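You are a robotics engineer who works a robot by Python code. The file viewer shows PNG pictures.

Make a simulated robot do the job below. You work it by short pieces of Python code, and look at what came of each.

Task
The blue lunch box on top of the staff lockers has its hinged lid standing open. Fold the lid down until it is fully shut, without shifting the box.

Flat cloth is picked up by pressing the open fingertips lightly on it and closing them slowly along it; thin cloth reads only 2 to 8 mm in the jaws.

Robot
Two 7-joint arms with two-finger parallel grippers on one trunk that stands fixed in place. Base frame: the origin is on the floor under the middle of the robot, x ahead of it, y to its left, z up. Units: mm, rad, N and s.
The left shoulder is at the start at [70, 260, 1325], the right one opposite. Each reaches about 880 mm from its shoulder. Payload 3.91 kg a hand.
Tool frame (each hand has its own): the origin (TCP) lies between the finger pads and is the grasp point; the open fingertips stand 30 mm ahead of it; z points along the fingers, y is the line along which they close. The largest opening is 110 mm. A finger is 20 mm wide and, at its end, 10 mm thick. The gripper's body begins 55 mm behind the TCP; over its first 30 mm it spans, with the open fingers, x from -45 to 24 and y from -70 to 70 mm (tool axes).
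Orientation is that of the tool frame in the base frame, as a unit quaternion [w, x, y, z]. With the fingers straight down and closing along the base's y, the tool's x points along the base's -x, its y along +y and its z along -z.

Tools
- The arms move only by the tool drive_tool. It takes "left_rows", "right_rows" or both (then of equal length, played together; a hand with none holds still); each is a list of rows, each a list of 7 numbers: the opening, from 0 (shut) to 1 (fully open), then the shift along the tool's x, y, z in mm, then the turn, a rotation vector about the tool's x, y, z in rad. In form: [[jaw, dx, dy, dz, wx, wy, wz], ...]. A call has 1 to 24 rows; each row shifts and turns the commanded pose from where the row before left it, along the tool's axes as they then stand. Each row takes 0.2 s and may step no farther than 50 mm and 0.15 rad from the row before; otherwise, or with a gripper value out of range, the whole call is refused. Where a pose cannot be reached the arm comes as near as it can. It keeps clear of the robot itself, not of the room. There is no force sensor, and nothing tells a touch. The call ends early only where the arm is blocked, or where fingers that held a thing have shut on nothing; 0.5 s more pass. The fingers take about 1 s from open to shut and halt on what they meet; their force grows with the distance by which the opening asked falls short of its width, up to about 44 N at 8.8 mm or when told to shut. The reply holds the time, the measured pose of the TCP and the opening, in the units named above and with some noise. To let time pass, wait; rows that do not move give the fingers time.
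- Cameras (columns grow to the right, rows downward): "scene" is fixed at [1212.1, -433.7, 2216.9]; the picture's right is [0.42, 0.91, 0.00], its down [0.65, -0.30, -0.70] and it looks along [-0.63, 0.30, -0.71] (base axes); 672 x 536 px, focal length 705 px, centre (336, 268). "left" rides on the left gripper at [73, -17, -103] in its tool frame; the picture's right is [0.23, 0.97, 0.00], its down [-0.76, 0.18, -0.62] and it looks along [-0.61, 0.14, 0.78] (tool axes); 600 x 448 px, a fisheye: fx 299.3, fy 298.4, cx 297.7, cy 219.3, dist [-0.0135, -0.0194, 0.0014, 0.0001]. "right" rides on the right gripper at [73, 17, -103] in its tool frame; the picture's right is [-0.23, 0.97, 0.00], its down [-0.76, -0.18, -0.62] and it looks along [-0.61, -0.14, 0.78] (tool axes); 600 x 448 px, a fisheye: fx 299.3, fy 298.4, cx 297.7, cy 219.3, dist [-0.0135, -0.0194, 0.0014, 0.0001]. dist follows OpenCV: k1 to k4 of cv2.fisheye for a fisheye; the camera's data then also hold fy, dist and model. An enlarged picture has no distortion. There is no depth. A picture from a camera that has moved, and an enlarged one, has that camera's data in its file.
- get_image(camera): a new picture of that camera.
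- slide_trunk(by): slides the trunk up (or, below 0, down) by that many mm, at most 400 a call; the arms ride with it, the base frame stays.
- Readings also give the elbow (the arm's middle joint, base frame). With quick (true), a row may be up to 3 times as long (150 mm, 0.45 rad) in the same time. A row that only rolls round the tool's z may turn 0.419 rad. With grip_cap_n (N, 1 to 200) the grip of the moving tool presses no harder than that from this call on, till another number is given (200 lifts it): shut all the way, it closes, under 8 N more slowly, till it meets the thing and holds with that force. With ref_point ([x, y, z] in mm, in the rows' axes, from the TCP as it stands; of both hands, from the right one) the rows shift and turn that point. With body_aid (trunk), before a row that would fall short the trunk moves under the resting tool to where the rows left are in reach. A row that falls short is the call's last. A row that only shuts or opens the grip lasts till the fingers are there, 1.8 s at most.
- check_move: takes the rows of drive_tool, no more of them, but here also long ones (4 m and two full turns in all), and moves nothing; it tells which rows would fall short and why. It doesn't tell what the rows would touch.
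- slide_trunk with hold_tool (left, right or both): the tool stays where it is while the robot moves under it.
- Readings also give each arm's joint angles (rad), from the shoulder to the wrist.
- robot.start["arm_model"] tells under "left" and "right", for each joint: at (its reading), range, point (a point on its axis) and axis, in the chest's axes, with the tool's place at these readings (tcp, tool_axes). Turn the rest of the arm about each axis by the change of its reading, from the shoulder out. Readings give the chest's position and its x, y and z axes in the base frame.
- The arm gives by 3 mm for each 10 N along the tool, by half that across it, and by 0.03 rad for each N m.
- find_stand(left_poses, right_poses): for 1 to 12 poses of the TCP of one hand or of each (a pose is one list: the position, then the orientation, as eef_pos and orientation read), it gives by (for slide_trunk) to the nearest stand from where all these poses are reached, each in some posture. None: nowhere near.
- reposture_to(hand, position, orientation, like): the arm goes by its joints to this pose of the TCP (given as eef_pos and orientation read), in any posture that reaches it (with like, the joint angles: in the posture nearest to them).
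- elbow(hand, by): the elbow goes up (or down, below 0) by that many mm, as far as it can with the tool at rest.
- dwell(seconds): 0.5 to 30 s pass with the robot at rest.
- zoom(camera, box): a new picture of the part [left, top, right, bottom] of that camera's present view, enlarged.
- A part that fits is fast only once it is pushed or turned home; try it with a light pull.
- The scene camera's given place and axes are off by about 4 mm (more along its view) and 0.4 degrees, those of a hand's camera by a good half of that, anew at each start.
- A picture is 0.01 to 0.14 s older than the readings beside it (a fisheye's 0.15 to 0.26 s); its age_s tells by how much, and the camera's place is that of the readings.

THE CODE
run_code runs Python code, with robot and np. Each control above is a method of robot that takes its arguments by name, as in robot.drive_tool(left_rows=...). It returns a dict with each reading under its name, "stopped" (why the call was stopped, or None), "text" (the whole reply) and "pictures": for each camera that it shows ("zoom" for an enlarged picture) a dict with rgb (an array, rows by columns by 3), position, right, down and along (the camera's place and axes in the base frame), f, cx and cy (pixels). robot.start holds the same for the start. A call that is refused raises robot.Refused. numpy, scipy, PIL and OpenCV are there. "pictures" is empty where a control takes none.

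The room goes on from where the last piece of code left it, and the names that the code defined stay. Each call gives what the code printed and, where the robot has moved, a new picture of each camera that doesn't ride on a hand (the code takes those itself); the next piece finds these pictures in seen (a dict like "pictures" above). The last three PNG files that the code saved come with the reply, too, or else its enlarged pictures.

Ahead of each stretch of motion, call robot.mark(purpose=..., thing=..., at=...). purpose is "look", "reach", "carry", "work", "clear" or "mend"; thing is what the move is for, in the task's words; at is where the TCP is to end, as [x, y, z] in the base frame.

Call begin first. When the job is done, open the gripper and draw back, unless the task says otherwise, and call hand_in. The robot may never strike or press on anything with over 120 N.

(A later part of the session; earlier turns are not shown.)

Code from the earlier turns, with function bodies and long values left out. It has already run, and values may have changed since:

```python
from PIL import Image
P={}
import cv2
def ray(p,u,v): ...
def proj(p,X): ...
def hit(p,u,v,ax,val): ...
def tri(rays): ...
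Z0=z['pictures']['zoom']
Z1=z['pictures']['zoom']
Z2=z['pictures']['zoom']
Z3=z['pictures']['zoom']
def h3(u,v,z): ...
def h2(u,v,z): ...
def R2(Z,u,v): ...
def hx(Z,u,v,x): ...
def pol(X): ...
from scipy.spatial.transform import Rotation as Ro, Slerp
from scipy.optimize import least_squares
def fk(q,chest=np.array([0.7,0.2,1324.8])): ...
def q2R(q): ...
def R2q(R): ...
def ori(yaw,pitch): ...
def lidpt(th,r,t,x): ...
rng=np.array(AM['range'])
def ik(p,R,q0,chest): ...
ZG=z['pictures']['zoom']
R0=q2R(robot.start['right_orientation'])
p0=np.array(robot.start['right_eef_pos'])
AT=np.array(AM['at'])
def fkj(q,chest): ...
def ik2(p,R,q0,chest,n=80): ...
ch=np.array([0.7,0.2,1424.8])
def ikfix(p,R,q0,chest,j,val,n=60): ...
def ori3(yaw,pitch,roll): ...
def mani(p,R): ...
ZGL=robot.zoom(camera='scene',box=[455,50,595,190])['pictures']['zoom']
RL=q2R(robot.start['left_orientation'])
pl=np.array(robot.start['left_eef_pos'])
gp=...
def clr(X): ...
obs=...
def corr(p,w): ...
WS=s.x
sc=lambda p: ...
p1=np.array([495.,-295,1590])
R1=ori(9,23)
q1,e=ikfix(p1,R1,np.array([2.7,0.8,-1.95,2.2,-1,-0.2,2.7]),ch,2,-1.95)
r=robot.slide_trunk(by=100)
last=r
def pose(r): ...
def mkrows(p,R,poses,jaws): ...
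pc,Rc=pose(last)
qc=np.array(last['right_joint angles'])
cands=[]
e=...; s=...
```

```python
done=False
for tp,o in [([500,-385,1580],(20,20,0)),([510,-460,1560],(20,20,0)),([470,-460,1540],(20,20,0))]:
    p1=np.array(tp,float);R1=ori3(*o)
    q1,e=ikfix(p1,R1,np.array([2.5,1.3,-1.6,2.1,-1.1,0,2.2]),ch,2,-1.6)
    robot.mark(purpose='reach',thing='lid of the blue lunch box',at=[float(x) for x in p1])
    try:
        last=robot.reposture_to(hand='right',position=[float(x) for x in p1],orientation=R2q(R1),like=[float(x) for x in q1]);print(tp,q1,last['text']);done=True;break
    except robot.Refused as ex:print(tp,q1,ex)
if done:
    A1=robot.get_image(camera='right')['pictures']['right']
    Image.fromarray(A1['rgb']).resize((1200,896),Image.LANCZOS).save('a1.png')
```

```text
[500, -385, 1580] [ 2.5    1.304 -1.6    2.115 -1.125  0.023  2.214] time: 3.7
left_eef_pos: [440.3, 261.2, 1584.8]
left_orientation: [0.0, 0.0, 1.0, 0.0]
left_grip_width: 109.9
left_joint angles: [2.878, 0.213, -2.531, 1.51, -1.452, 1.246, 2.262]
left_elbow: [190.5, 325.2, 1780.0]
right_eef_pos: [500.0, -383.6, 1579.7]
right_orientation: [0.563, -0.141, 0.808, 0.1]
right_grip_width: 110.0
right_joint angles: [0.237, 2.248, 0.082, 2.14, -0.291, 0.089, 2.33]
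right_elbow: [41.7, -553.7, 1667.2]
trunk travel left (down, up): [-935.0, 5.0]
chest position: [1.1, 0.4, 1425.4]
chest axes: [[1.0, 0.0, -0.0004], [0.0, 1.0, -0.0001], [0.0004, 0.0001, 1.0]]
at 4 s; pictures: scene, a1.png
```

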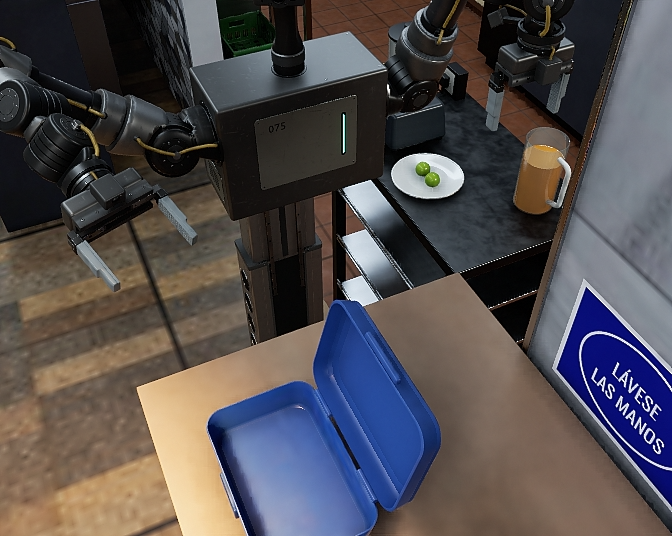

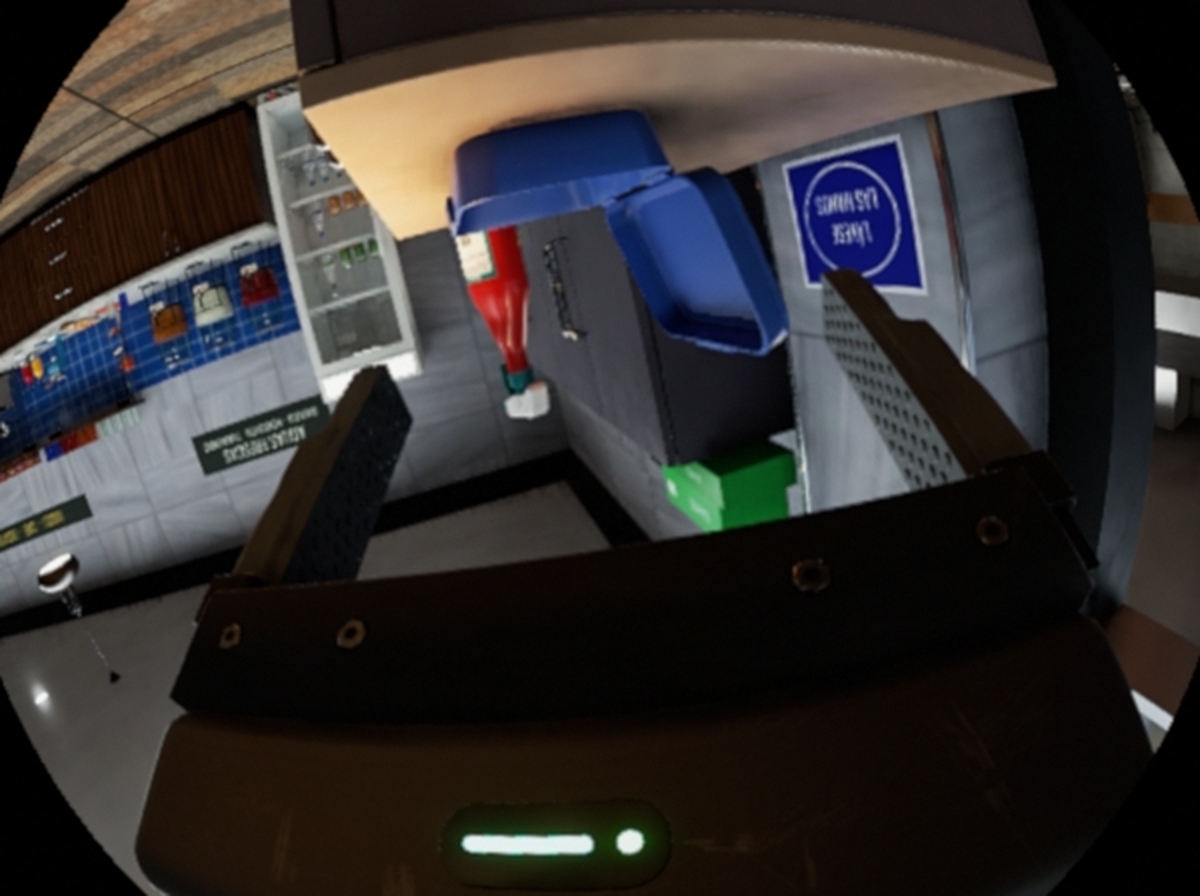

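```python
ZA=robot.zoom(camera='right',box=[210,40,410,190])['pictures']['zoom'];print({k:v for k,v in ZA.items() if k!='rgb'},ZA['rgb'].shape)
Image.fromarray(ZA['rgb']).resize((ZA['rgb'].shape[1]*2,ZA['rgb'].shape[0]*2),Image.LANCZOS).save('za.png')
qc=np.array(last['right_joint angles']);pc,Rc=pose(last);ch=np.array(last['chest position'])
print(fkj(qc,ch)[0],pc)
co=np.array([10,55,30.])
for x in(770,785,800):
  for pitch in(-5,5,15,25):
    for yaw in(-10,-5,0,5,10):
        R=ori(yaw,pitch);p=lidpt(109,122,28,x)-R@co
        q,e=ik2(p,R,np.array([-0.8,2.45,1.4,1.5,-0.8,-0.5,2.2]),ch,200)
        if e<1:print(x,pitch,yaw,np.round(p),np.round(q,2),round(e,1),np.round(fkj(q,ch)[2][3]))
```

```text
{'position': array([ 380.6, -408.1, 1546.5]), 'right': array([-0.257,  0.942,  0.217]), 'down': array([-0.241, -0.28 ,  0.929]), 'along': array([0.936, 0.187, 0.299]), 'f': 738.2, 'cx': 258.9, 'cy': 609.1, 'age_s': 0.231} (600, 600, 3)
[ 500.744 -383.642 1579.942] [ 500.  -383.6 1579.7]
770 -5 -5 [ 735. -231. 1610.] [-0.99  2.57  1.34  1.65 -0.71 -0.96  2.34] 0.0 [ 353. -440. 1603.]
770 -5 0 [ 739. -234. 1610.] [-0.99  2.51  1.31  1.66 -0.53 -0.87  2.21] 0.0 [ 346. -458. 1596.]
770 -5 5 [ 744. -236. 1610.] [-1.02  2.47  1.32  1.65 -0.4  -0.77  2.09] 0.0 [ 342. -473. 1584.]
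770 -5 10 [ 749. -238. 1610.] [-1.04  2.43  1.33  1.62 -0.3  -0.65  2.  ] 0.0 [ 340. -483. 1573.]
770 5 0 [ 741. -234. 1615.] [-0.94  2.57  1.37  1.56 -0.81 -0.67  2.35] 0.0 [ 344. -440. 1617.]
770 5 5 [ 746. -236. 1615.] [-0.95  2.52  1.37  1.55 -0.69 -0.59  2.24] 0.0 [ 340. -455. 1609.]
770 5 10 [ 751. -238. 1615.] [-0.98  2.48  1.37  1.53 -0.59 -0.49  2.14] 0.0 [ 338. -466. 1599.]
770 15 10 [ 754. -238. 1620.] [-0.92  2.56  1.39  1.38 -0.8  -0.29  2.19] 0.0 [ 340. -441. 1622.]
785 -5 -5 [ 750. -231. 1610.] [-1.06  2.57  1.42  1.59 -0.64 -0.96  2.22] 0.0 [ 364. -440. 1585.]
785 -5 0 [ 754. -234. 1610.] [-1.01  2.53  1.3   1.6  -0.48 -0.84  2.17] 0.0 [ 352. -451. 1594.]
785 -5 5 [ 759. -236. 1610.] [-1.03  2.49  1.31  1.58 -0.36 -0.73  2.07] 0.0 [ 349. -465. 1582.]
785 -5 10 [ 764. -238. 1610.] [-1.06  2.46  1.33  1.56 -0.28 -0.61  1.99] 0.0 [ 347. -475. 1572.]
785 5 0 [ 756. -234. 1615.] [-1.08  2.57  1.59  1.48 -0.83 -0.72  2.18] 0.0 [ 365. -440. 1584.]
785 5 5 [ 761. -236. 1615.] [-0.97  2.54  1.36  1.49 -0.65 -0.56  2.2 ] 0.0 [ 347. -448. 1606.]
785 5 10 [ 766. -238. 1615.] [-0.99  2.51  1.37  1.46 -0.56 -0.46  2.11] 0.0 [ 345. -458. 1597.]
800 -5 -5 [ 765. -231. 1610.] [-1.15  2.57  1.54  1.54 -0.57 -0.96  2.05] 0.6 [ 377. -440. 1561.]
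800 -5 0 [ 769. -234. 1610.] [-1.02  2.55  1.29  1.53 -0.44 -0.81  2.14] 0.0 [ 358. -444. 1591.]
800 -5 5 [ 774. -236. 1610.] [-1.05  2.51  1.3   1.52 -0.33 -0.7   2.04] 0.0 [ 356. -457. 1580.]
800 -5 10 [ 779. -238. 1610.] [-1.07  2.49  1.32  1.49 -0.25 -0.58  1.97] 0.0 [ 354. -467. 1570.]
800 5 5 [ 776. -236. 1615.] [-1.    2.57  1.37  1.42 -0.62 -0.54  2.16] 0.0 [ 355. -440. 1601.]
800 5 10 [ 781. -238. 1615.] [-1.01  2.54  1.36  1.39 -0.53 -0.43  2.09] 0.0 [ 353. -449. 1595.]
at 4 s; pictures: za.png
```

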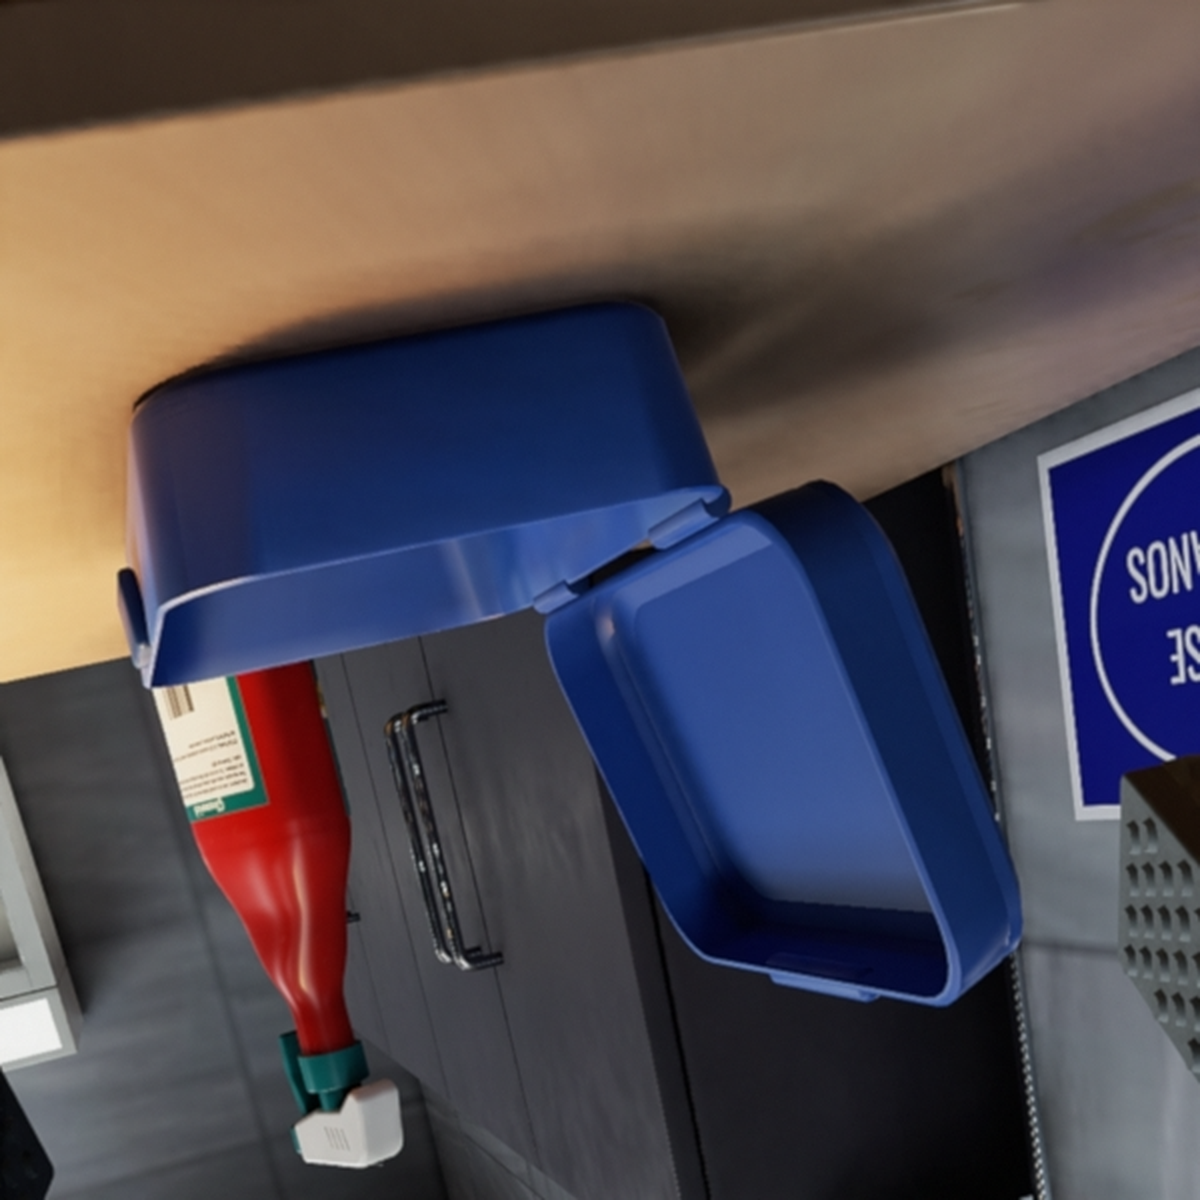

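```python
print(tri([R2(ZA,722,507),R2(sc(Z3),882,128)]))
print(tri([R2(ZA,541,604),R2(sc(Z3),1266,847)]))
print(tri([R2(ZA,657,537),R2(sc(Z3),968,297)]))
print(tri([R2(ZA,775,980),R2(sc(Z1),900,805)]))
print('locker corners',tri([ray(A1,150,53.5),ray(sc(P['scene']),137,387)]),tri([ray(A1,528,43),ray(sc(P['scene']),459,273.5)]))
# line model fit
def model(v):
    x0,x1,hy,hz,yaw,th,W,g,t1=v[:9]
    Rz=Ro.from_rotvec([0,0,yaw]).as_matrix();c=np.array([(x0+x1)/2,hy,hz]);L=(x1-x0)/2
    def pt(x,r,t,a):
        return c+Rz@(np.array([x,0,0])+r*np.array([0,-np.cos(a),np.sin(a)])+t*np.array([0,np.sin(a),np.cos(a)]))
    return dict(bn=(pt(-L,g,0,0),pt(-L,W,0,0)),bf=(pt(L,g,0,0),pt(L,W,0,0)),bfront=(pt(-L,W,0,0),pt(L,W,0,0)),bh=(pt(-L,g,0,0),pt(L,g,0,0)),
      ln=(pt(-L,g,0,th),pt(-L,W,0,th)),lf=(pt(L,g,0,th),pt(L,W,0,th)),lt=(pt(-L,W,0,th),pt(L,W,0,th)),hinge=(pt(-L,0,0,0),pt(L,0,0,0)),
      lnb=(pt(-L+3,g,t1,th),pt(-L+3,W,t1,th)),lfb=(pt(L-3,g,t1,th),pt(L-3,W,t1,th)),ltb=(pt(-L,W-3,t1,th),pt(L,W-3,t1,th)))
O=[(sc(Z3),'bn',[(260,250),(700,84)]),(sc(Z3),'bfront',[(176,402),(425,1070)]),(sc(Z3),'bh',[(972,312),(1143,640)]),(sc(Z2),'bf',[(495,1070)]),
   (sc(Z3),'hinge',[(882,128),(968,297),(1266,847)]),(sc(Z1),'ln',[(330,205),(268,405),(203,625)]),(sc(Z2),'lf',[(1020,415),(918,612),(815,815)]),
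   (sc(Z1),'lt',[(480,210),(1022,1070)]),(sc(Z2),'lfb',[(1160,370),(940,775)]),(sc(Z1),'ltb',[(640,215),(1197,1070)]),
   (ZA,'bn',[(260,573),(650,495)]),(ZA,'bf',[(200,680),(500,617)]),(ZA,'hinge',[(722,507),(541,604)]),(ZA,'ln',[(820,600),(945,915)]),(ZA,'lf',[(555,675),(668,912)]),(ZA,'lt',[(720,965),(920,1003)]),(ZA,'lnb',[(905,570),(1010,860)])]
def res(v):
    M=model(v);out=[]
    for Z,k,pts in O:
        a,b=proj(Z,np.array(M[k]));n=np.array([-(b-a)[1],(b-a)[0]]);n/=np.linalg.norm(n)
        dist=np.mean([(m-Z['position'])@Z['along'] for m in M[k]])
        for u,w in pts:out.append((np.array([u/2-.25,w/2-.25])-a)@n*dist/Z['f'])
    return np.array(out)
s=least_squares(res,[727,936,-250,1496,0,1.83,140,2,25]);print(s.x,np.degrees(s.x[4:6]),s.fun)
print('table under box',hit(ZA,440/2,330/2,0,s.x[0]+5))
```

```text
(array([ 749.606, -247.956, 1501.951]), [np.float64(3.764891734598962), np.float64(3.7648917345992277)])
(array([ 908.926, -248.437, 1502.451]), [np.float64(2.946594499369827), np.float64(2.946594499369815)])
(array([ 790.486, -249.117, 1501.564]), [np.float64(3.0508708879778186), np.float64(3.050870887977955)])
(array([ 862.645, -206.678, 1640.802]), [np.float64(4.012990760133736), np.float64(4.012990760133862)])
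locker corners (array([ 619.035, -448.047, 1454.758]), [np.float64(1.5364298925450075), np.float64(1.5364298925449933)]) (array([ 617.783,   40.648, 1456.084]), [np.float64(3.4645885853897846), np.float64(3.464588585389675)])
[ 722.801  933.834 -248.563 1500.736   -0.001    1.84   140.133    4.16
   24.977] [ -0.048 105.422] [-3.873 -3.738  1.172  2.083 -0.178  0.19  -1.882  2.506  3.146  2.383
 -0.163  0.107  0.834  0.203  0.342  0.706  2.035  1.955 -0.749 -0.616
  2.785  3.116 -0.132 -0.385 -1.617 -2.109 -4.761 -3.071 -4.416 -3.498
 -3.461 -3.274 -1.946 -1.385 -3.716 -2.116]
table under box [ 727.801 -311.243 1460.496]
at 4 s; pictures: none, as the robot has not moved
```

```python
H=np.array([828.,-248.5,1501])
def arc_pose(th,x,r,t,yaw,pitch):
    R=ori(yaw,pitch);a=np.radians(th);n=np.array([0,np.sin(a),np.cos(a)])
    cs=np.array([[sx,sy,30] for sx in(-10,10) for sy in(55,65)],float)@R.T
    p=lidpt(th,r,t,x)-R@co
    p=p+n*((R@co)@n-(cs@n).min())
    return p,R
for x,yaw,pitch in[(790,0,0),(790,0,-5),(790,-2,-5),(785,0,-3),(780,0,0),(790,2,0),(790,-3,-10)]:
    pp,RR=arc_pose(105.4,x,122,36,yaw,pitch)
    poses=[(pp-RR[:,2]*100,RR),(pp,RR)]+[arc_pose(th,x,122,28,yaw,pitch+(20-pitch)*(1-th/105)) for th in(100,90,75,60,45,30,15,0)]
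    print(x,yaw,pitch,np.round(pp),robot.check_move(right_rows=mkrows(pc,Rc,poses,1))['text'])
```

```text
790 0 0 [ 760. -231. 1618.] every row is in reach
790 0 -5 [ 759. -231. 1615.] every row is in reach
790 -2 -5 [ 757. -230. 1615.] every row is in reach
785 0 -3 [ 755. -231. 1616.] every row is in reach
780 0 0 [ 750. -231. 1618.] every row is in reach
790 2 0 [ 762. -232. 1618.] every row is in reach
790 -3 -10 [ 756. -230. 1612.] every row is in reach
at 4 s; pictures: scene
```

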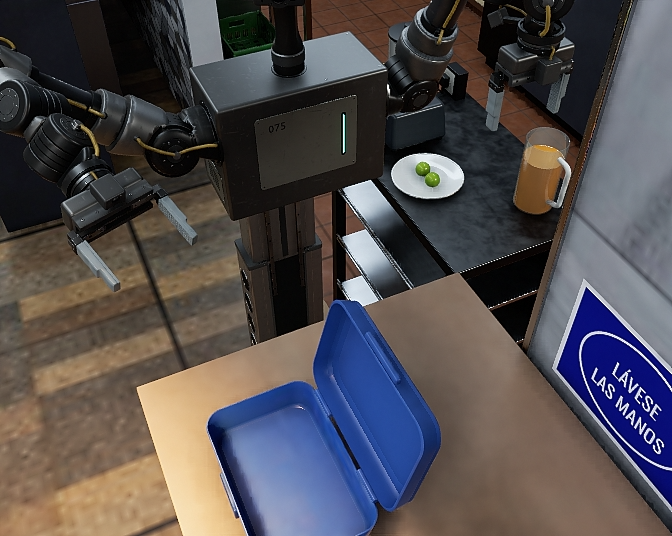

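```python
def interp(pa,Ra,pb,Rb,n):
    w=Ro.from_matrix(Ra.T@Rb).as_rotvec();out=[]
    for i in range(1,n+1):
        s=0.5-0.5*np.cos(np.pi*i/n);s=0.7*s+0.3*i/n
        out.append((pa+(pb-pa)*s,Ra@Ro.from_rotvec(w*s).as_matrix()))
    return out
pin,Rin=arc_pose(105.4,790,117,36,-1,-3)
pso=pin-Rin[:,2]*95
print(pin,pso)
rows=mkrows(pc,Rc,interp(pc,Rc,pso,Rin,8),1)
ck=robot.check_move(right_rows=rows+mkrows(pso,Rin,[(pin,Rin)],1));print(ck['text'])
assert 'every row' in ck['text']
robot.mark(purpose='reach',thing='lid of the blue lunch box',at=[float(x) for x in pso])
last=robot.drive_tool(right_rows=rows);print(last['text'])
cmd=(pso,Rin)
A2=robot.get_image(camera='right')['pictures']['right']
Image.fromarray(A2['rgb']).resize((1200,896),Image.LANCZOS).save('a2.png')
ZB=robot.zoom(camera='right',box=[110,0,430,270])['pictures']['zoom'];print({k:v for k,v in ZB.items() if k!='rgb'},ZB['rgb'].shape)
Image.fromarray(ZB['rgb']).resize((ZB['rgb'].shape[1]*2,ZB['rgb'].shape[0]*2),Image.LANCZOS).save('zb.png')
```

```text
[ 758.563 -232.086 1611.252] [ 663.707 -230.43  1606.28 ]
every row is in reach
time: 5.8
left_eef_pos: [440.4, 260.4, 1584.6]
left_orientation: [-0.001, 0.0, 1.0, 0.0]
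left_grip_width: 109.9
left_joint angles: [2.878, 0.209, -2.534, 1.506, -1.454, 1.25, 2.255]
left_elbow: [193.3, 320.8, 1780.8]
right_eef_pos: [666.0, -231.0, 1605.2]
right_orientation: [0.726, 0.005, 0.687, -0.006]
right_grip_width: 110.0
right_joint angles: [-0.7, 2.56, 1.063, 1.923, -0.82, -0.892, 2.728]
right_elbow: [295.2, -446.2, 1666.8]
right joints allow a turn about the tool's z of: [0.349, -5.585]
trunk travel left (down, up): [-935.0, 5.0]
chest position: [1.7, -0.3, 1424.1]
chest axes: [[1.0, -0.0002, -0.0008], [0.0002, 1.0, 0.0004], [0.0008, -0.0004, 1.0]]
{'position': array([ 567.8, -211.7, 1527. ]), 'right': array([0.004, 0.974, 0.226]), 'down': array([-0.668, -0.166,  0.726]), 'along': array([ 0.745, -0.153,  0.65 ]), 'f': 369.6, 'cx': 371.2, 'cy': 480.3, 'age_s': 0.21} (600, 600, 3)
at 6 s; pictures: scene, a2.png, zb.png
```

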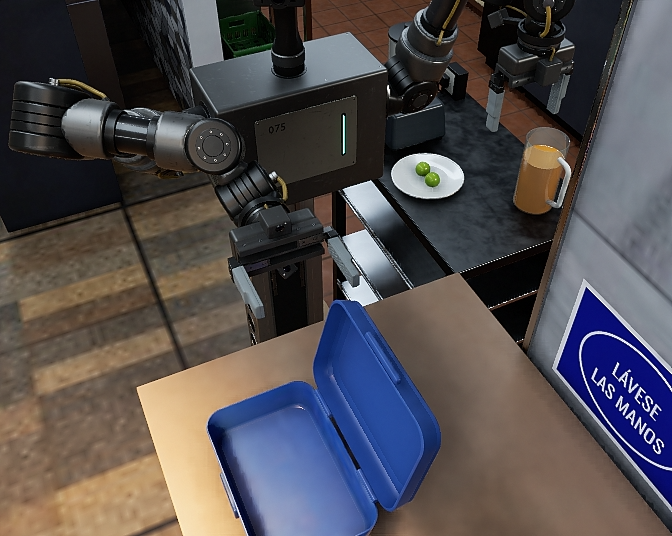

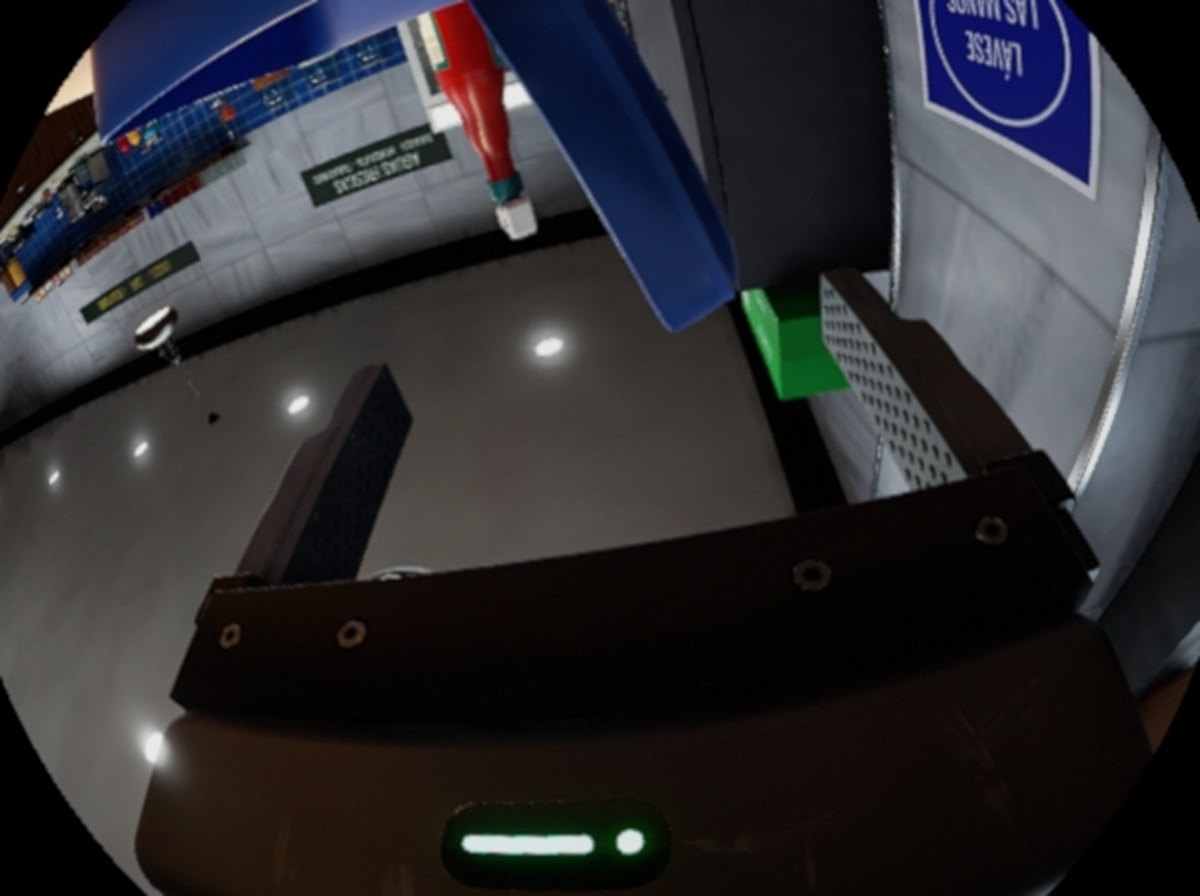

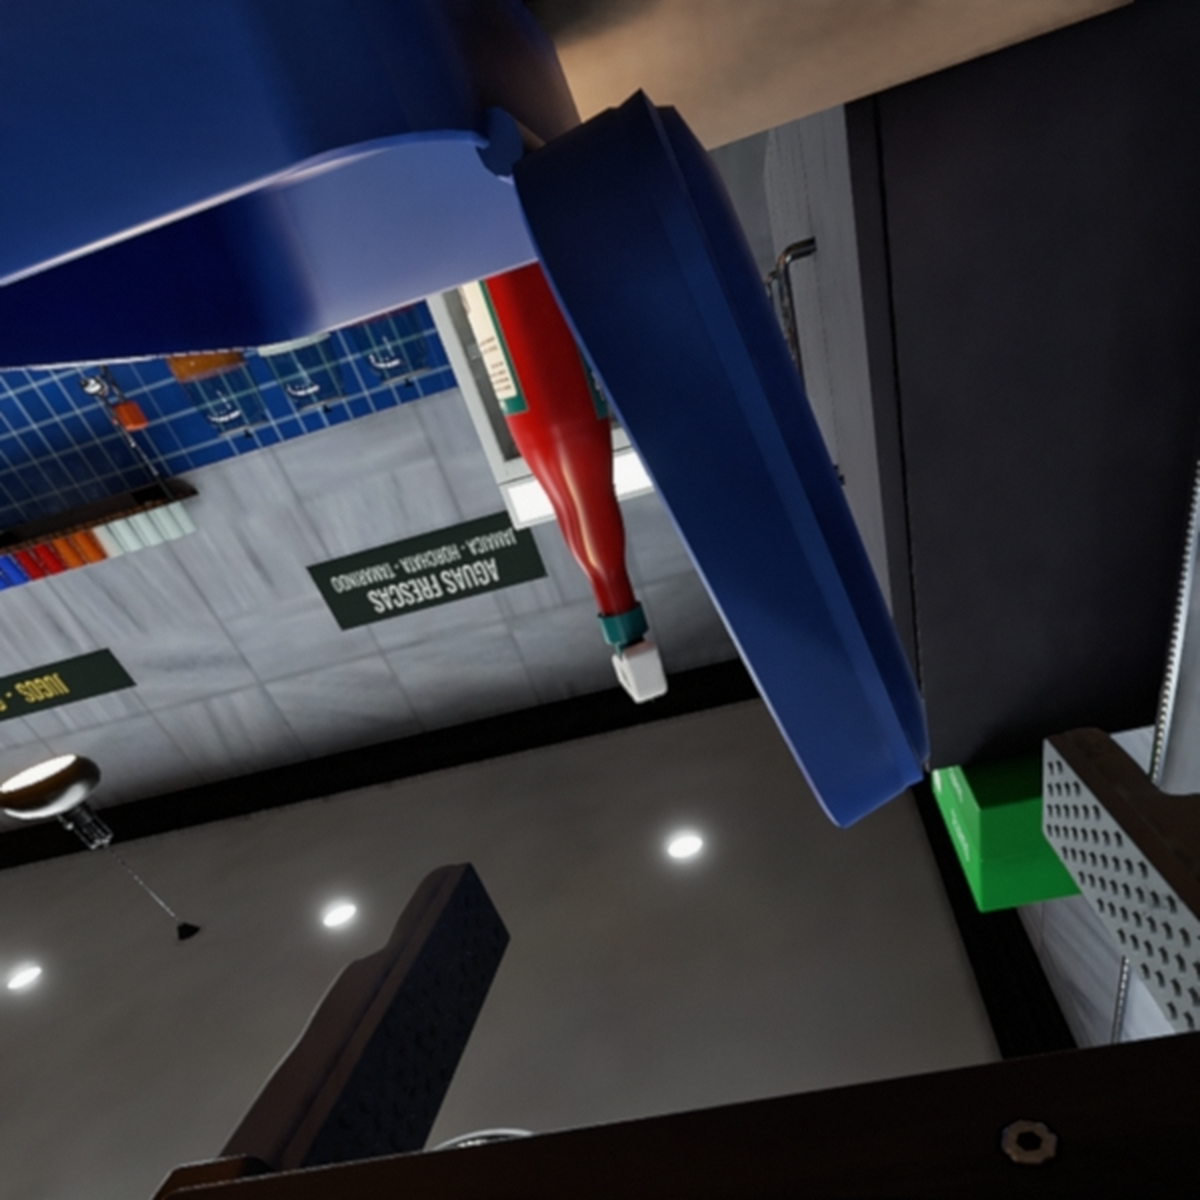

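```python
r=robot.zoom(camera='scene',box=[230,230,390,358]);ZS2=r['pictures']['zoom']
Image.fromarray(ZS2['rgb']).resize((1344,1072),Image.LANCZOS).save('zs2.png')
print(r.keys())
p2,R2m=pose(last)
tips=np.array([[x,y,30.] for x in(-10,10) for y in(-55,55)])
print(proj(sc(ZS2),p2+tips@R2m.T)*2+.5)
print(proj(ZB,p2+tips@R2m.T)*2+.5)
print('hinge',tri([R2(ZA,722,507),R2(ZB,502,156)]),tri([R2(sc(Z3),882,128),R2(ZB,502,156)]))
for nm,u,v,x in[('rim',600,380,724),('rim',760,690,724),('step',680,280,725),('step',835,650,725),('back',760,250,745),('back',880,590,745),('back',915,690,745),('top',840,827,738),('topb',922,778,738),('boxrim',150,222,724)]:
    X=hx(ZB,u,v,x);d=X-H;a=np.radians(105.4)
    print(nm,X,'r',round(d@[0,-np.cos(a),np.sin(a)],1),'t',round(d@[0,np.sin(a),np.cos(a)],1))
print('cam t',(ZB['position']-H)@[0,np.sin(a),np.cos(a)])
```

```text
dict_keys(['stopped', 'text', '4.19 times; it has an f, cx and cy of its own', 'pictures'])
[[ 299.492  620.388]
 [1035.069  381.039]
 [ 313.229  721.965]
 [1036.52   482.737]]
[[ 508.711  929.737]
 [1017.002  829.546]
 [ 467.915  853.238]
 [1016.782  735.334]]
hinge (array([ 744.111, -246.528, 1502.67 ]), [np.float64(1.3713080885689284), np.float64(1.3713080885693913)]) (array([ 750.867, -249.461, 1500.07 ]), [np.float64(1.6035181936828486), np.float64(1.6035181936829035)])
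rim [ 724.    -237.728 1531.364] r 32.1 t 2.3
rim [ 724.    -222.77  1588.371] r 91.1 t 1.6
step [ 725.    -221.36  1522.573] r 28.0 t 20.4
step [ 725.    -205.925 1584.062] r 91.4 t 19.0
back [ 745.    -208.042 1521.47 ] r 30.5 t 33.6
back [ 745.    -193.583 1580.676] r 91.4 t 31.8
back [ 745.    -187.696 1605.049] r 116.5 t 31.0
top [ 738.    -210.805 1634.636] r 138.8 t 0.9
topb [ 738.    -188.6   1625.052] r 135.5 t 24.8
boxrim [ 724.    -296.935 1498.482] r -15.3 t -46.0
cam t 28.574251821158228
at 6 s; pictures: zs2.png
```

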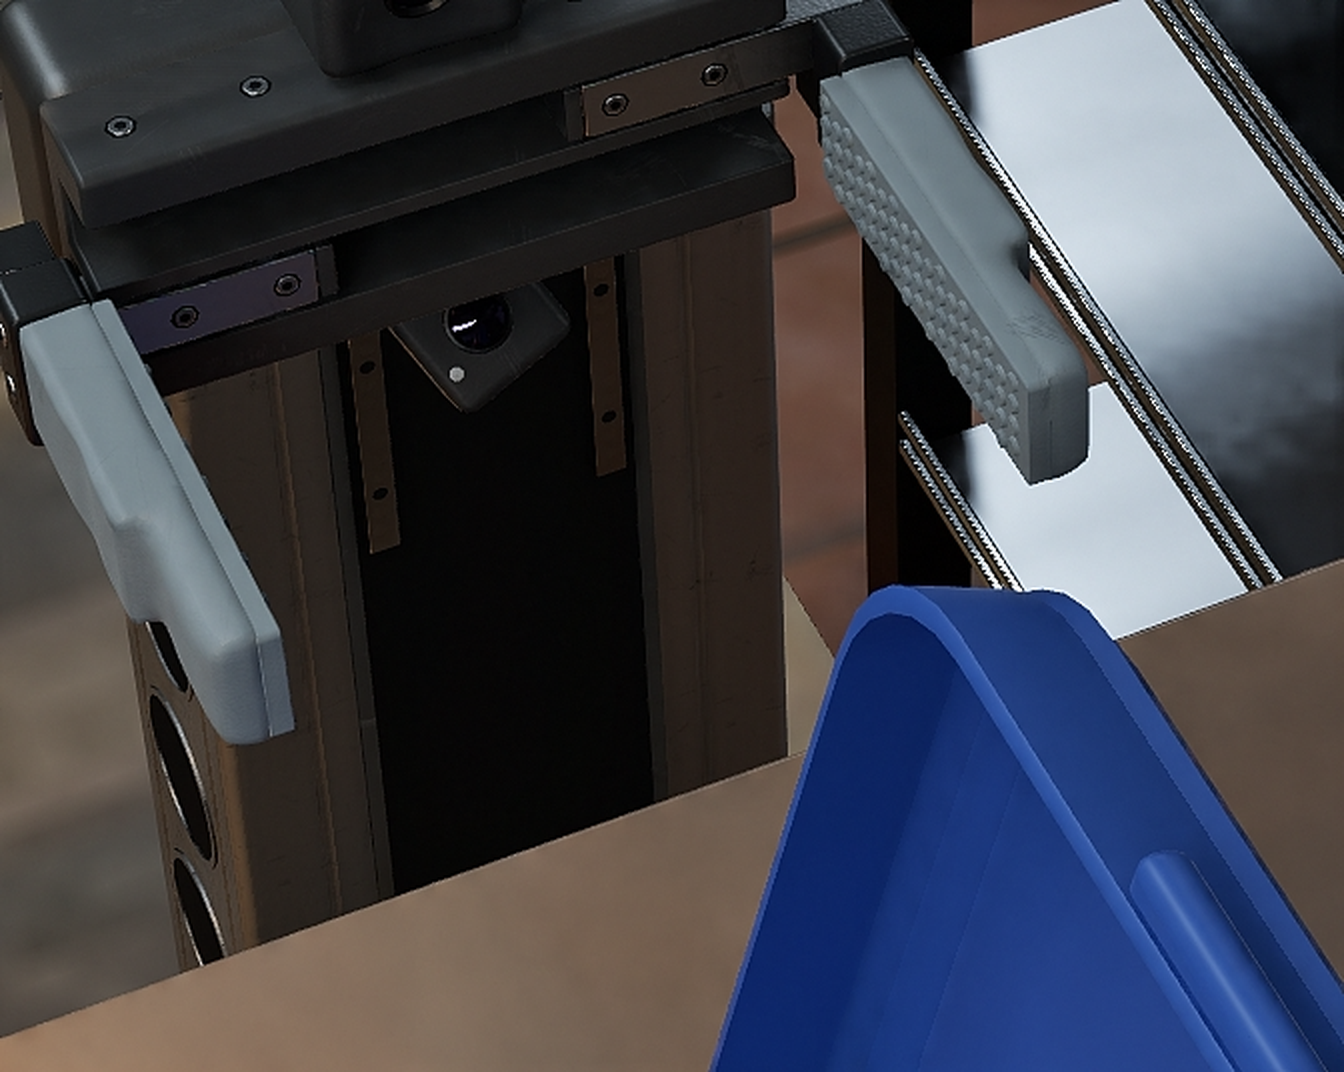

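```python
H=np.array([828.,-248.5,1500]);T=29.5
pin=pin+np.array([-2,1,0])
poses=interp(cmd[0],cmd[1],pin,Rin,5)+[arc_pose(th,788,117,T,-1,-3) for th in(106.5,104.5,102.5,100.5)]
print([np.round(p,1) for p,_ in poses])
rows=mkrows(*cmd,poses,1)
ck=robot.check_move(right_rows=rows);print(ck['text'])
assert 'every row' in ck['text']
robot.mark(purpose='reach',thing='lid of the blue lunch box',at=[float(x) for x in pin])
last=robot.drive_tool(right_rows=rows[:5]);print(last['stopped'],last['right_eef_pos'],last['right_joint angles']);cmd=poses[4]
assert last['stopped'] is None and np.linalg.norm(pose(last)[0]-pin)<5
robot.mark(purpose='work',thing='lid of the blue lunch box',at=[float(x) for x in poses[-1][0]])
last=robot.drive_tool(right_rows=rows[5:]);print(last['text']);cmd=poses[-1]
def look(tag):
    Z=robot.zoom(camera='scene',box=[180,280,470,536])['pictures']['zoom']
    im=Z['rgb'].copy();e=cv2.Canny(cv2.GaussianBlur(Z0['rgb'],(3,3),0),60,140)>0
    im[e]=(0.4*im[e]+0.6*np.array([255,255,0])).astype('uint8')
    Image.fromarray(np.hstack([Z['rgb'],im])).save(f's{tag}.png')
    A=robot.get_image(camera='right')['pictures']['right']
    Image.fromarray(A['rgb']).resize((1200,896),Image.LANCZOS).save(f'a{tag}.png')
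    return Z,A
S3,A3=look(3)
```

```text
[array([ 675.5, -230.5, 1606.9]), array([ 697.3, -230.7, 1608.1]), array([ 723. , -230.8, 1609.5]), array([ 744.8, -231. , 1610.6]), array([ 756.6, -231.1, 1611.3]), array([ 756.6, -236. , 1610.6]), array([ 756.6, -240.3, 1613.1]), array([ 756.6, -244.6, 1615.3]), array([ 756.6, -249.1, 1617.4])]
every row is in reach
None [756.8, -234.6, 1612.4] [-0.988, 2.559, 1.306, 1.564, -0.557, -0.813, 2.224]
time: 8.7
left_eef_pos: [440.4, 260.4, 1585.8]
left_orientation: [0.0, 0.0, 1.0, 0.0]
left_grip_width: 109.9
left_joint angles: [2.878, 0.213, -2.531, 1.508, -1.454, 1.248, 2.258]
left_elbow: [192.2, 321.2, 1781.9]
right_eef_pos: [756.3, -251.4, 1618.3]
right_orientation: [0.727, 0.005, 0.686, -0.007]
right_grip_width: 110.0
right_joint angles: [-0.976, 2.527, 1.295, 1.56, -0.534, -0.782, 2.199]
right_elbow: [343.6, -454.5, 1600.6]
right joints allow a turn about the tool's z of: [0.873, -5.236]
trunk travel left (down, up): [-935.0, 5.0]
chest position: [0.4, -0.7, 1426.5]
chest axes: [[1.0, 0.0, -0.0002], [0.0, 1.0, 0.0002], [0.0002, -0.0002, 1.0]]
at 9 s; pictures: scene, s3.png, a3.png
```

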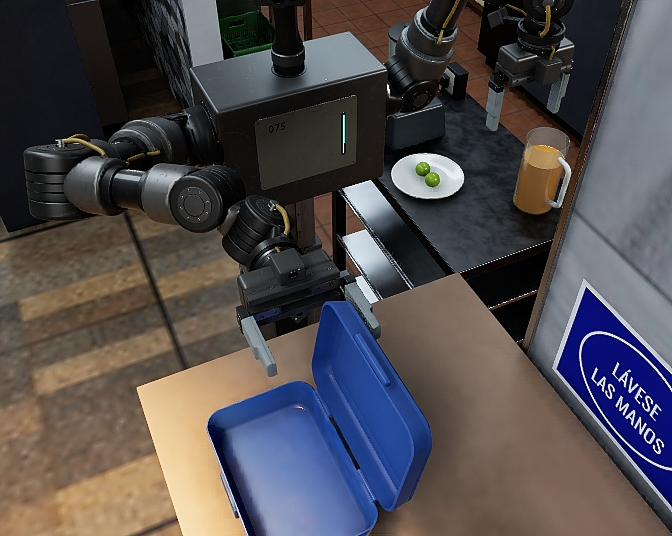

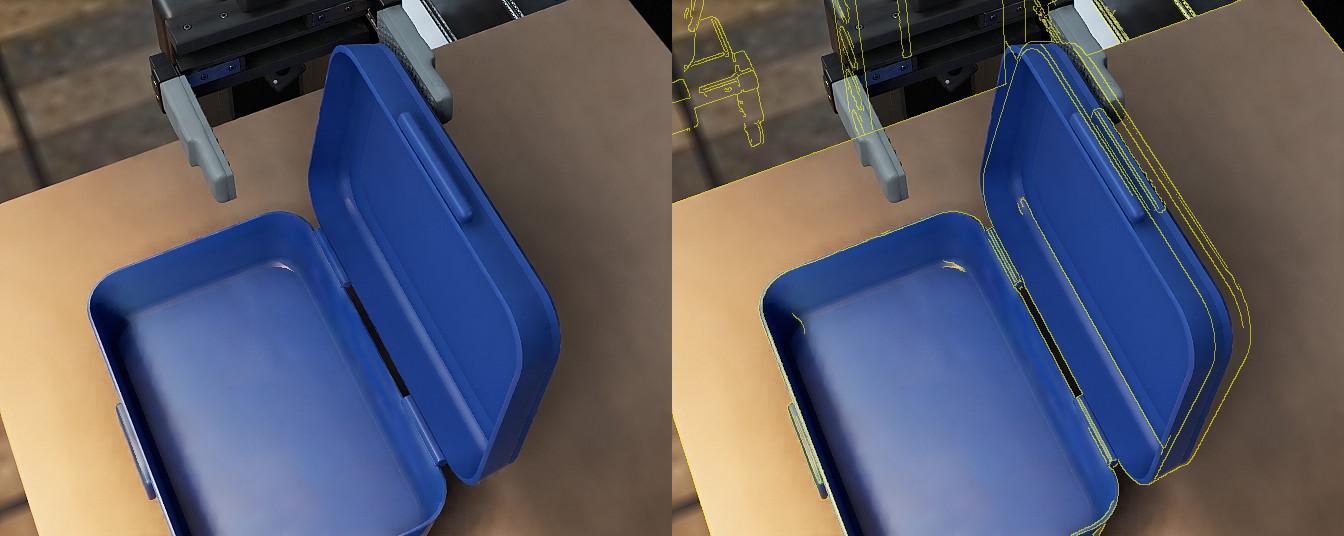

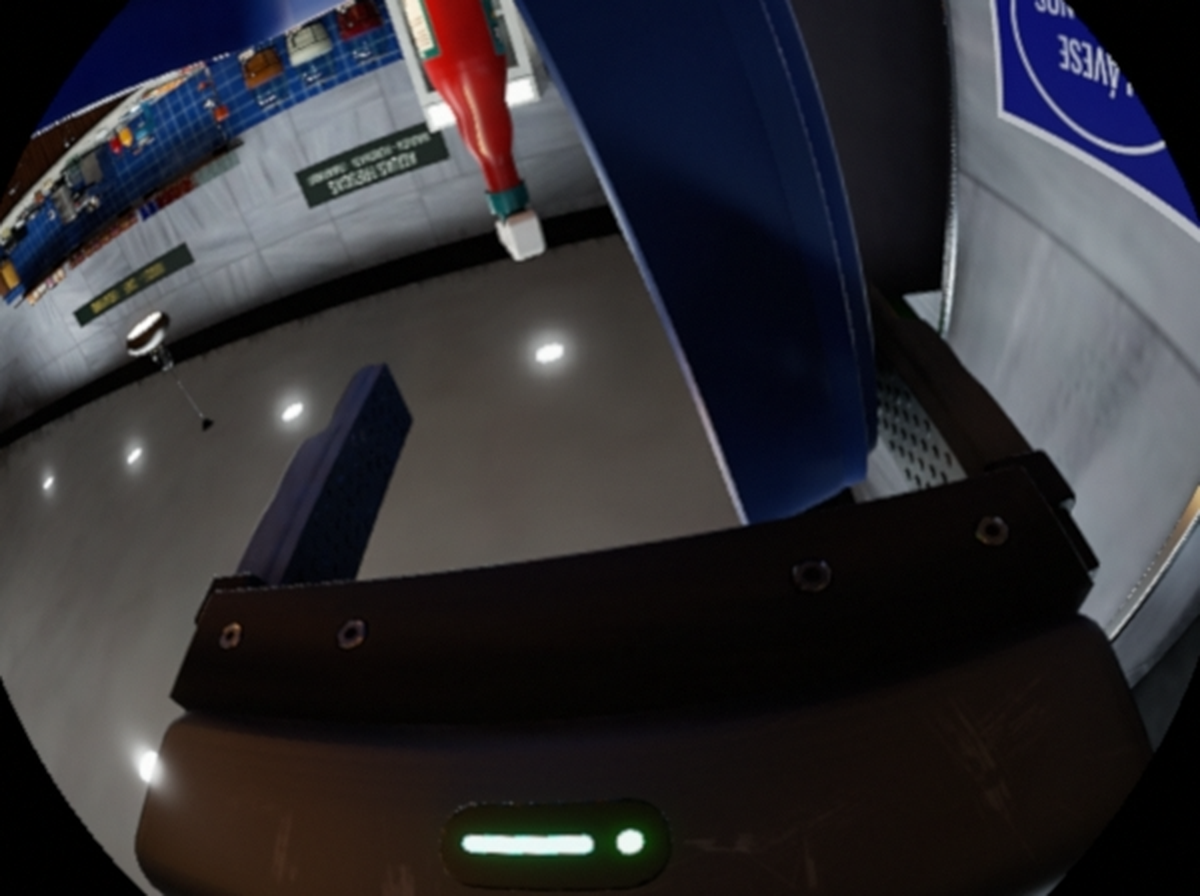

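```python
def pitch_of(th):return -3+20*np.clip((90-th)/85,0,1)
ths=[98,94.5]+list(np.arange(90,17,-5.))+[15.5,12,10]
poses=[arc_pose(th,788+8*np.clip((50-th)/40,0,1)*0,117,T,-1,pitch_of(th)) for th in ths]
rows=mkrows(*cmd,poses,1)
ck=robot.check_move(right_rows=rows);print(len(rows),ck['text'])
assert 'every row' in ck['text']
robot.mark(purpose='work',thing='lid of the blue lunch box',at=[float(x) for x in poses[-1][0]])
last=robot.drive_tool(right_rows=rows);print(last['text']);cmd=poses[-1];print(cmd[0])
S4,A4=look(4)
```

```text
20 every row is in reach
time: 13.4
left_eef_pos: [440.5, 260.5, 1585.8]
left_orientation: [0.0, 0.0, 1.0, 0.0]
left_grip_width: 109.9
left_joint angles: [2.878, 0.209, -2.534, 1.506, -1.454, 1.25, 2.255]
left_elbow: [192.0, 323.3, 1779.6]
right_eef_pos: [760.8, -414.6, 1567.3]
right_orientation: [0.605, 0.005, 0.796, -0.004]
right_grip_width: 110.0
right_joint angles: [-0.939, 2.32, 1.253, 1.363, -0.684, -0.29, 2.063]
right_elbow: [300.5, -517.5, 1582.8]
right joints allow a turn about the tool's z of: [1.047, -5.411]
trunk travel left (down, up): [-935.0, 5.0]
chest position: [0.4, -0.6, 1426.0]
chest axes: [[1.0, 0.0, -0.0002], [0.0, 1.0, 0.0002], [0.0002, -0.0002, 1.0]]
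[ 760.908 -413.135 1567.17 ]
at 13 s; pictures: scene, s4.png, a4.png
```

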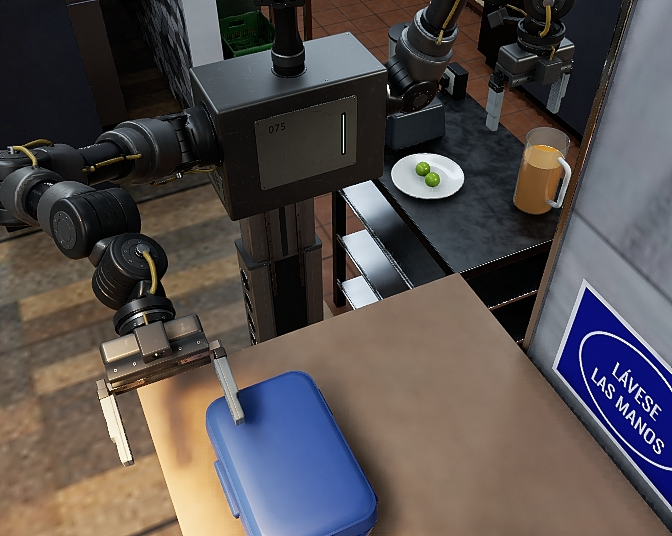

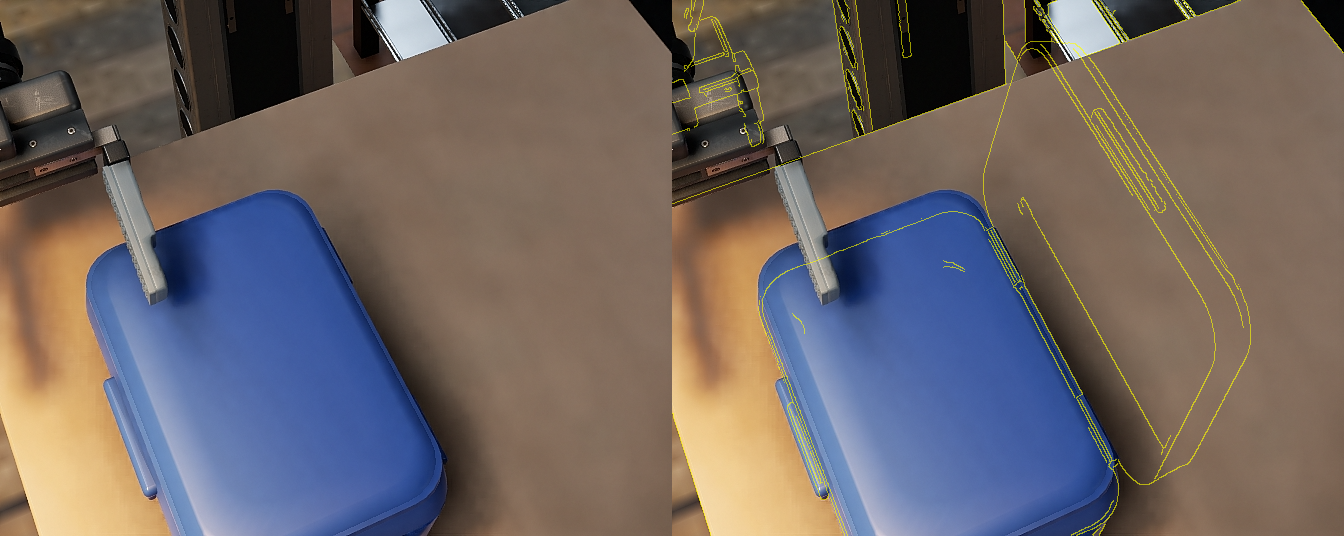

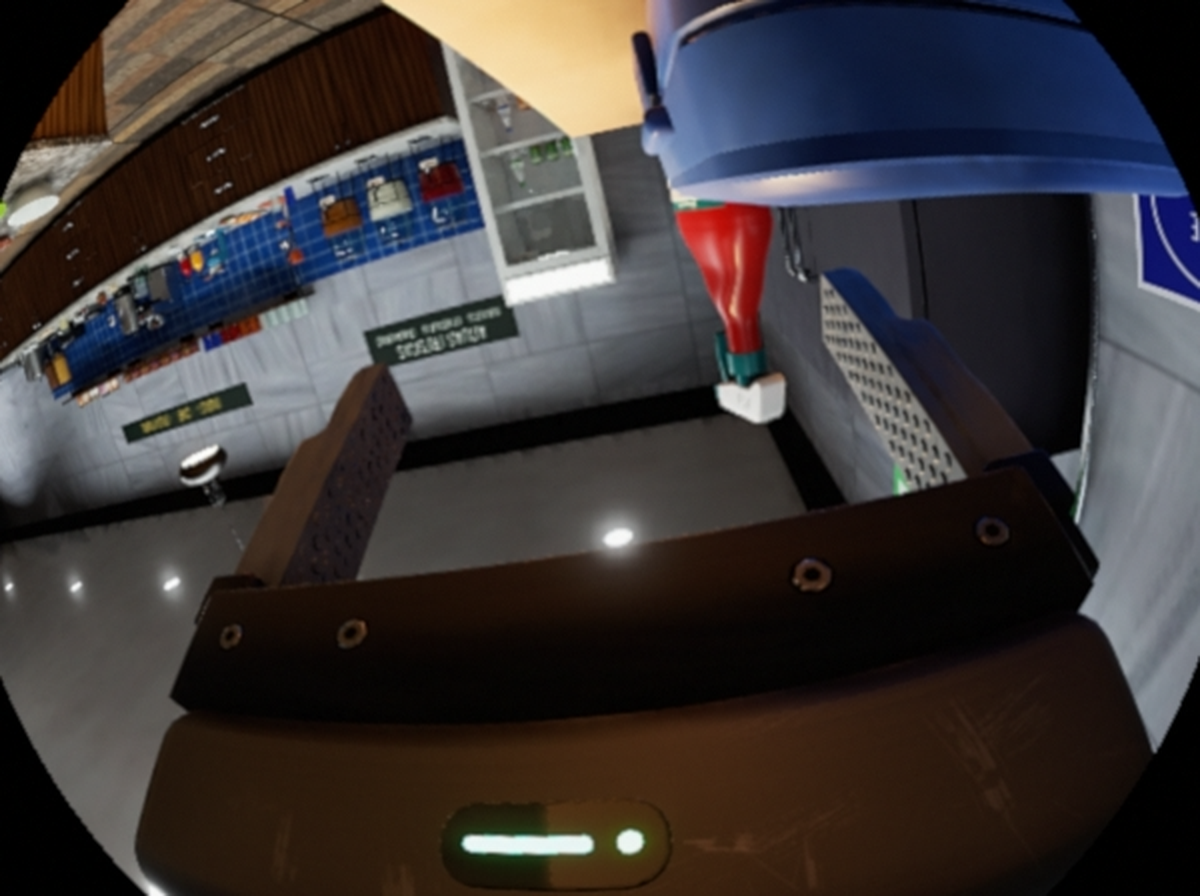

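```python
ZC=robot.zoom(camera='right',box=[300,0,420,110])['pictures']['zoom']
Image.fromarray(ZC['rgb']).resize((1200,1200),Image.LANCZOS).save('zc.png')
ZD=robot.zoom(camera='right',box=[300,0,600,120])['pictures']['zoom']
Image.fromarray(ZD['rgb']).resize((1200,1200),Image.LANCZOS).save('zd.png')
ZE=robot.zoom(camera='scene',box=[180,370,388,536])['pictures']['zoom']
Image.fromarray(ZE['rgb']).resize((1344,1072),Image.LANCZOS).save('ze.png')
for Z in(ZC,ZD):print({k:v for k,v in Z.items() if k!='rgb'},Z['rgb'].shape)
```

```text
{'position': array([ 643. , -396.7, 1523.9]), 'right': array([0.073, 0.973, 0.218]), 'down': array([-0.399, -0.172,  0.901]), 'along': array([ 0.914, -0.153,  0.376]), 'f': 958.1, 'cx': 26.6, 'cy': 968.4, 'age_s': 0.226} (600, 600, 3)
{'position': array([ 643. , -396.7, 1523.9]), 'right': array([0.073, 0.973, 0.218]), 'down': array([-0.399, -0.172,  0.901]), 'along': array([ 0.914, -0.153,  0.376]), 'f': 280.8, 'cx': -2.5, 'cy': 602.1, 'age_s': 0.226} (600, 600, 3)
at 13 s; pictures: zc.png, zd.png, ze.png
```

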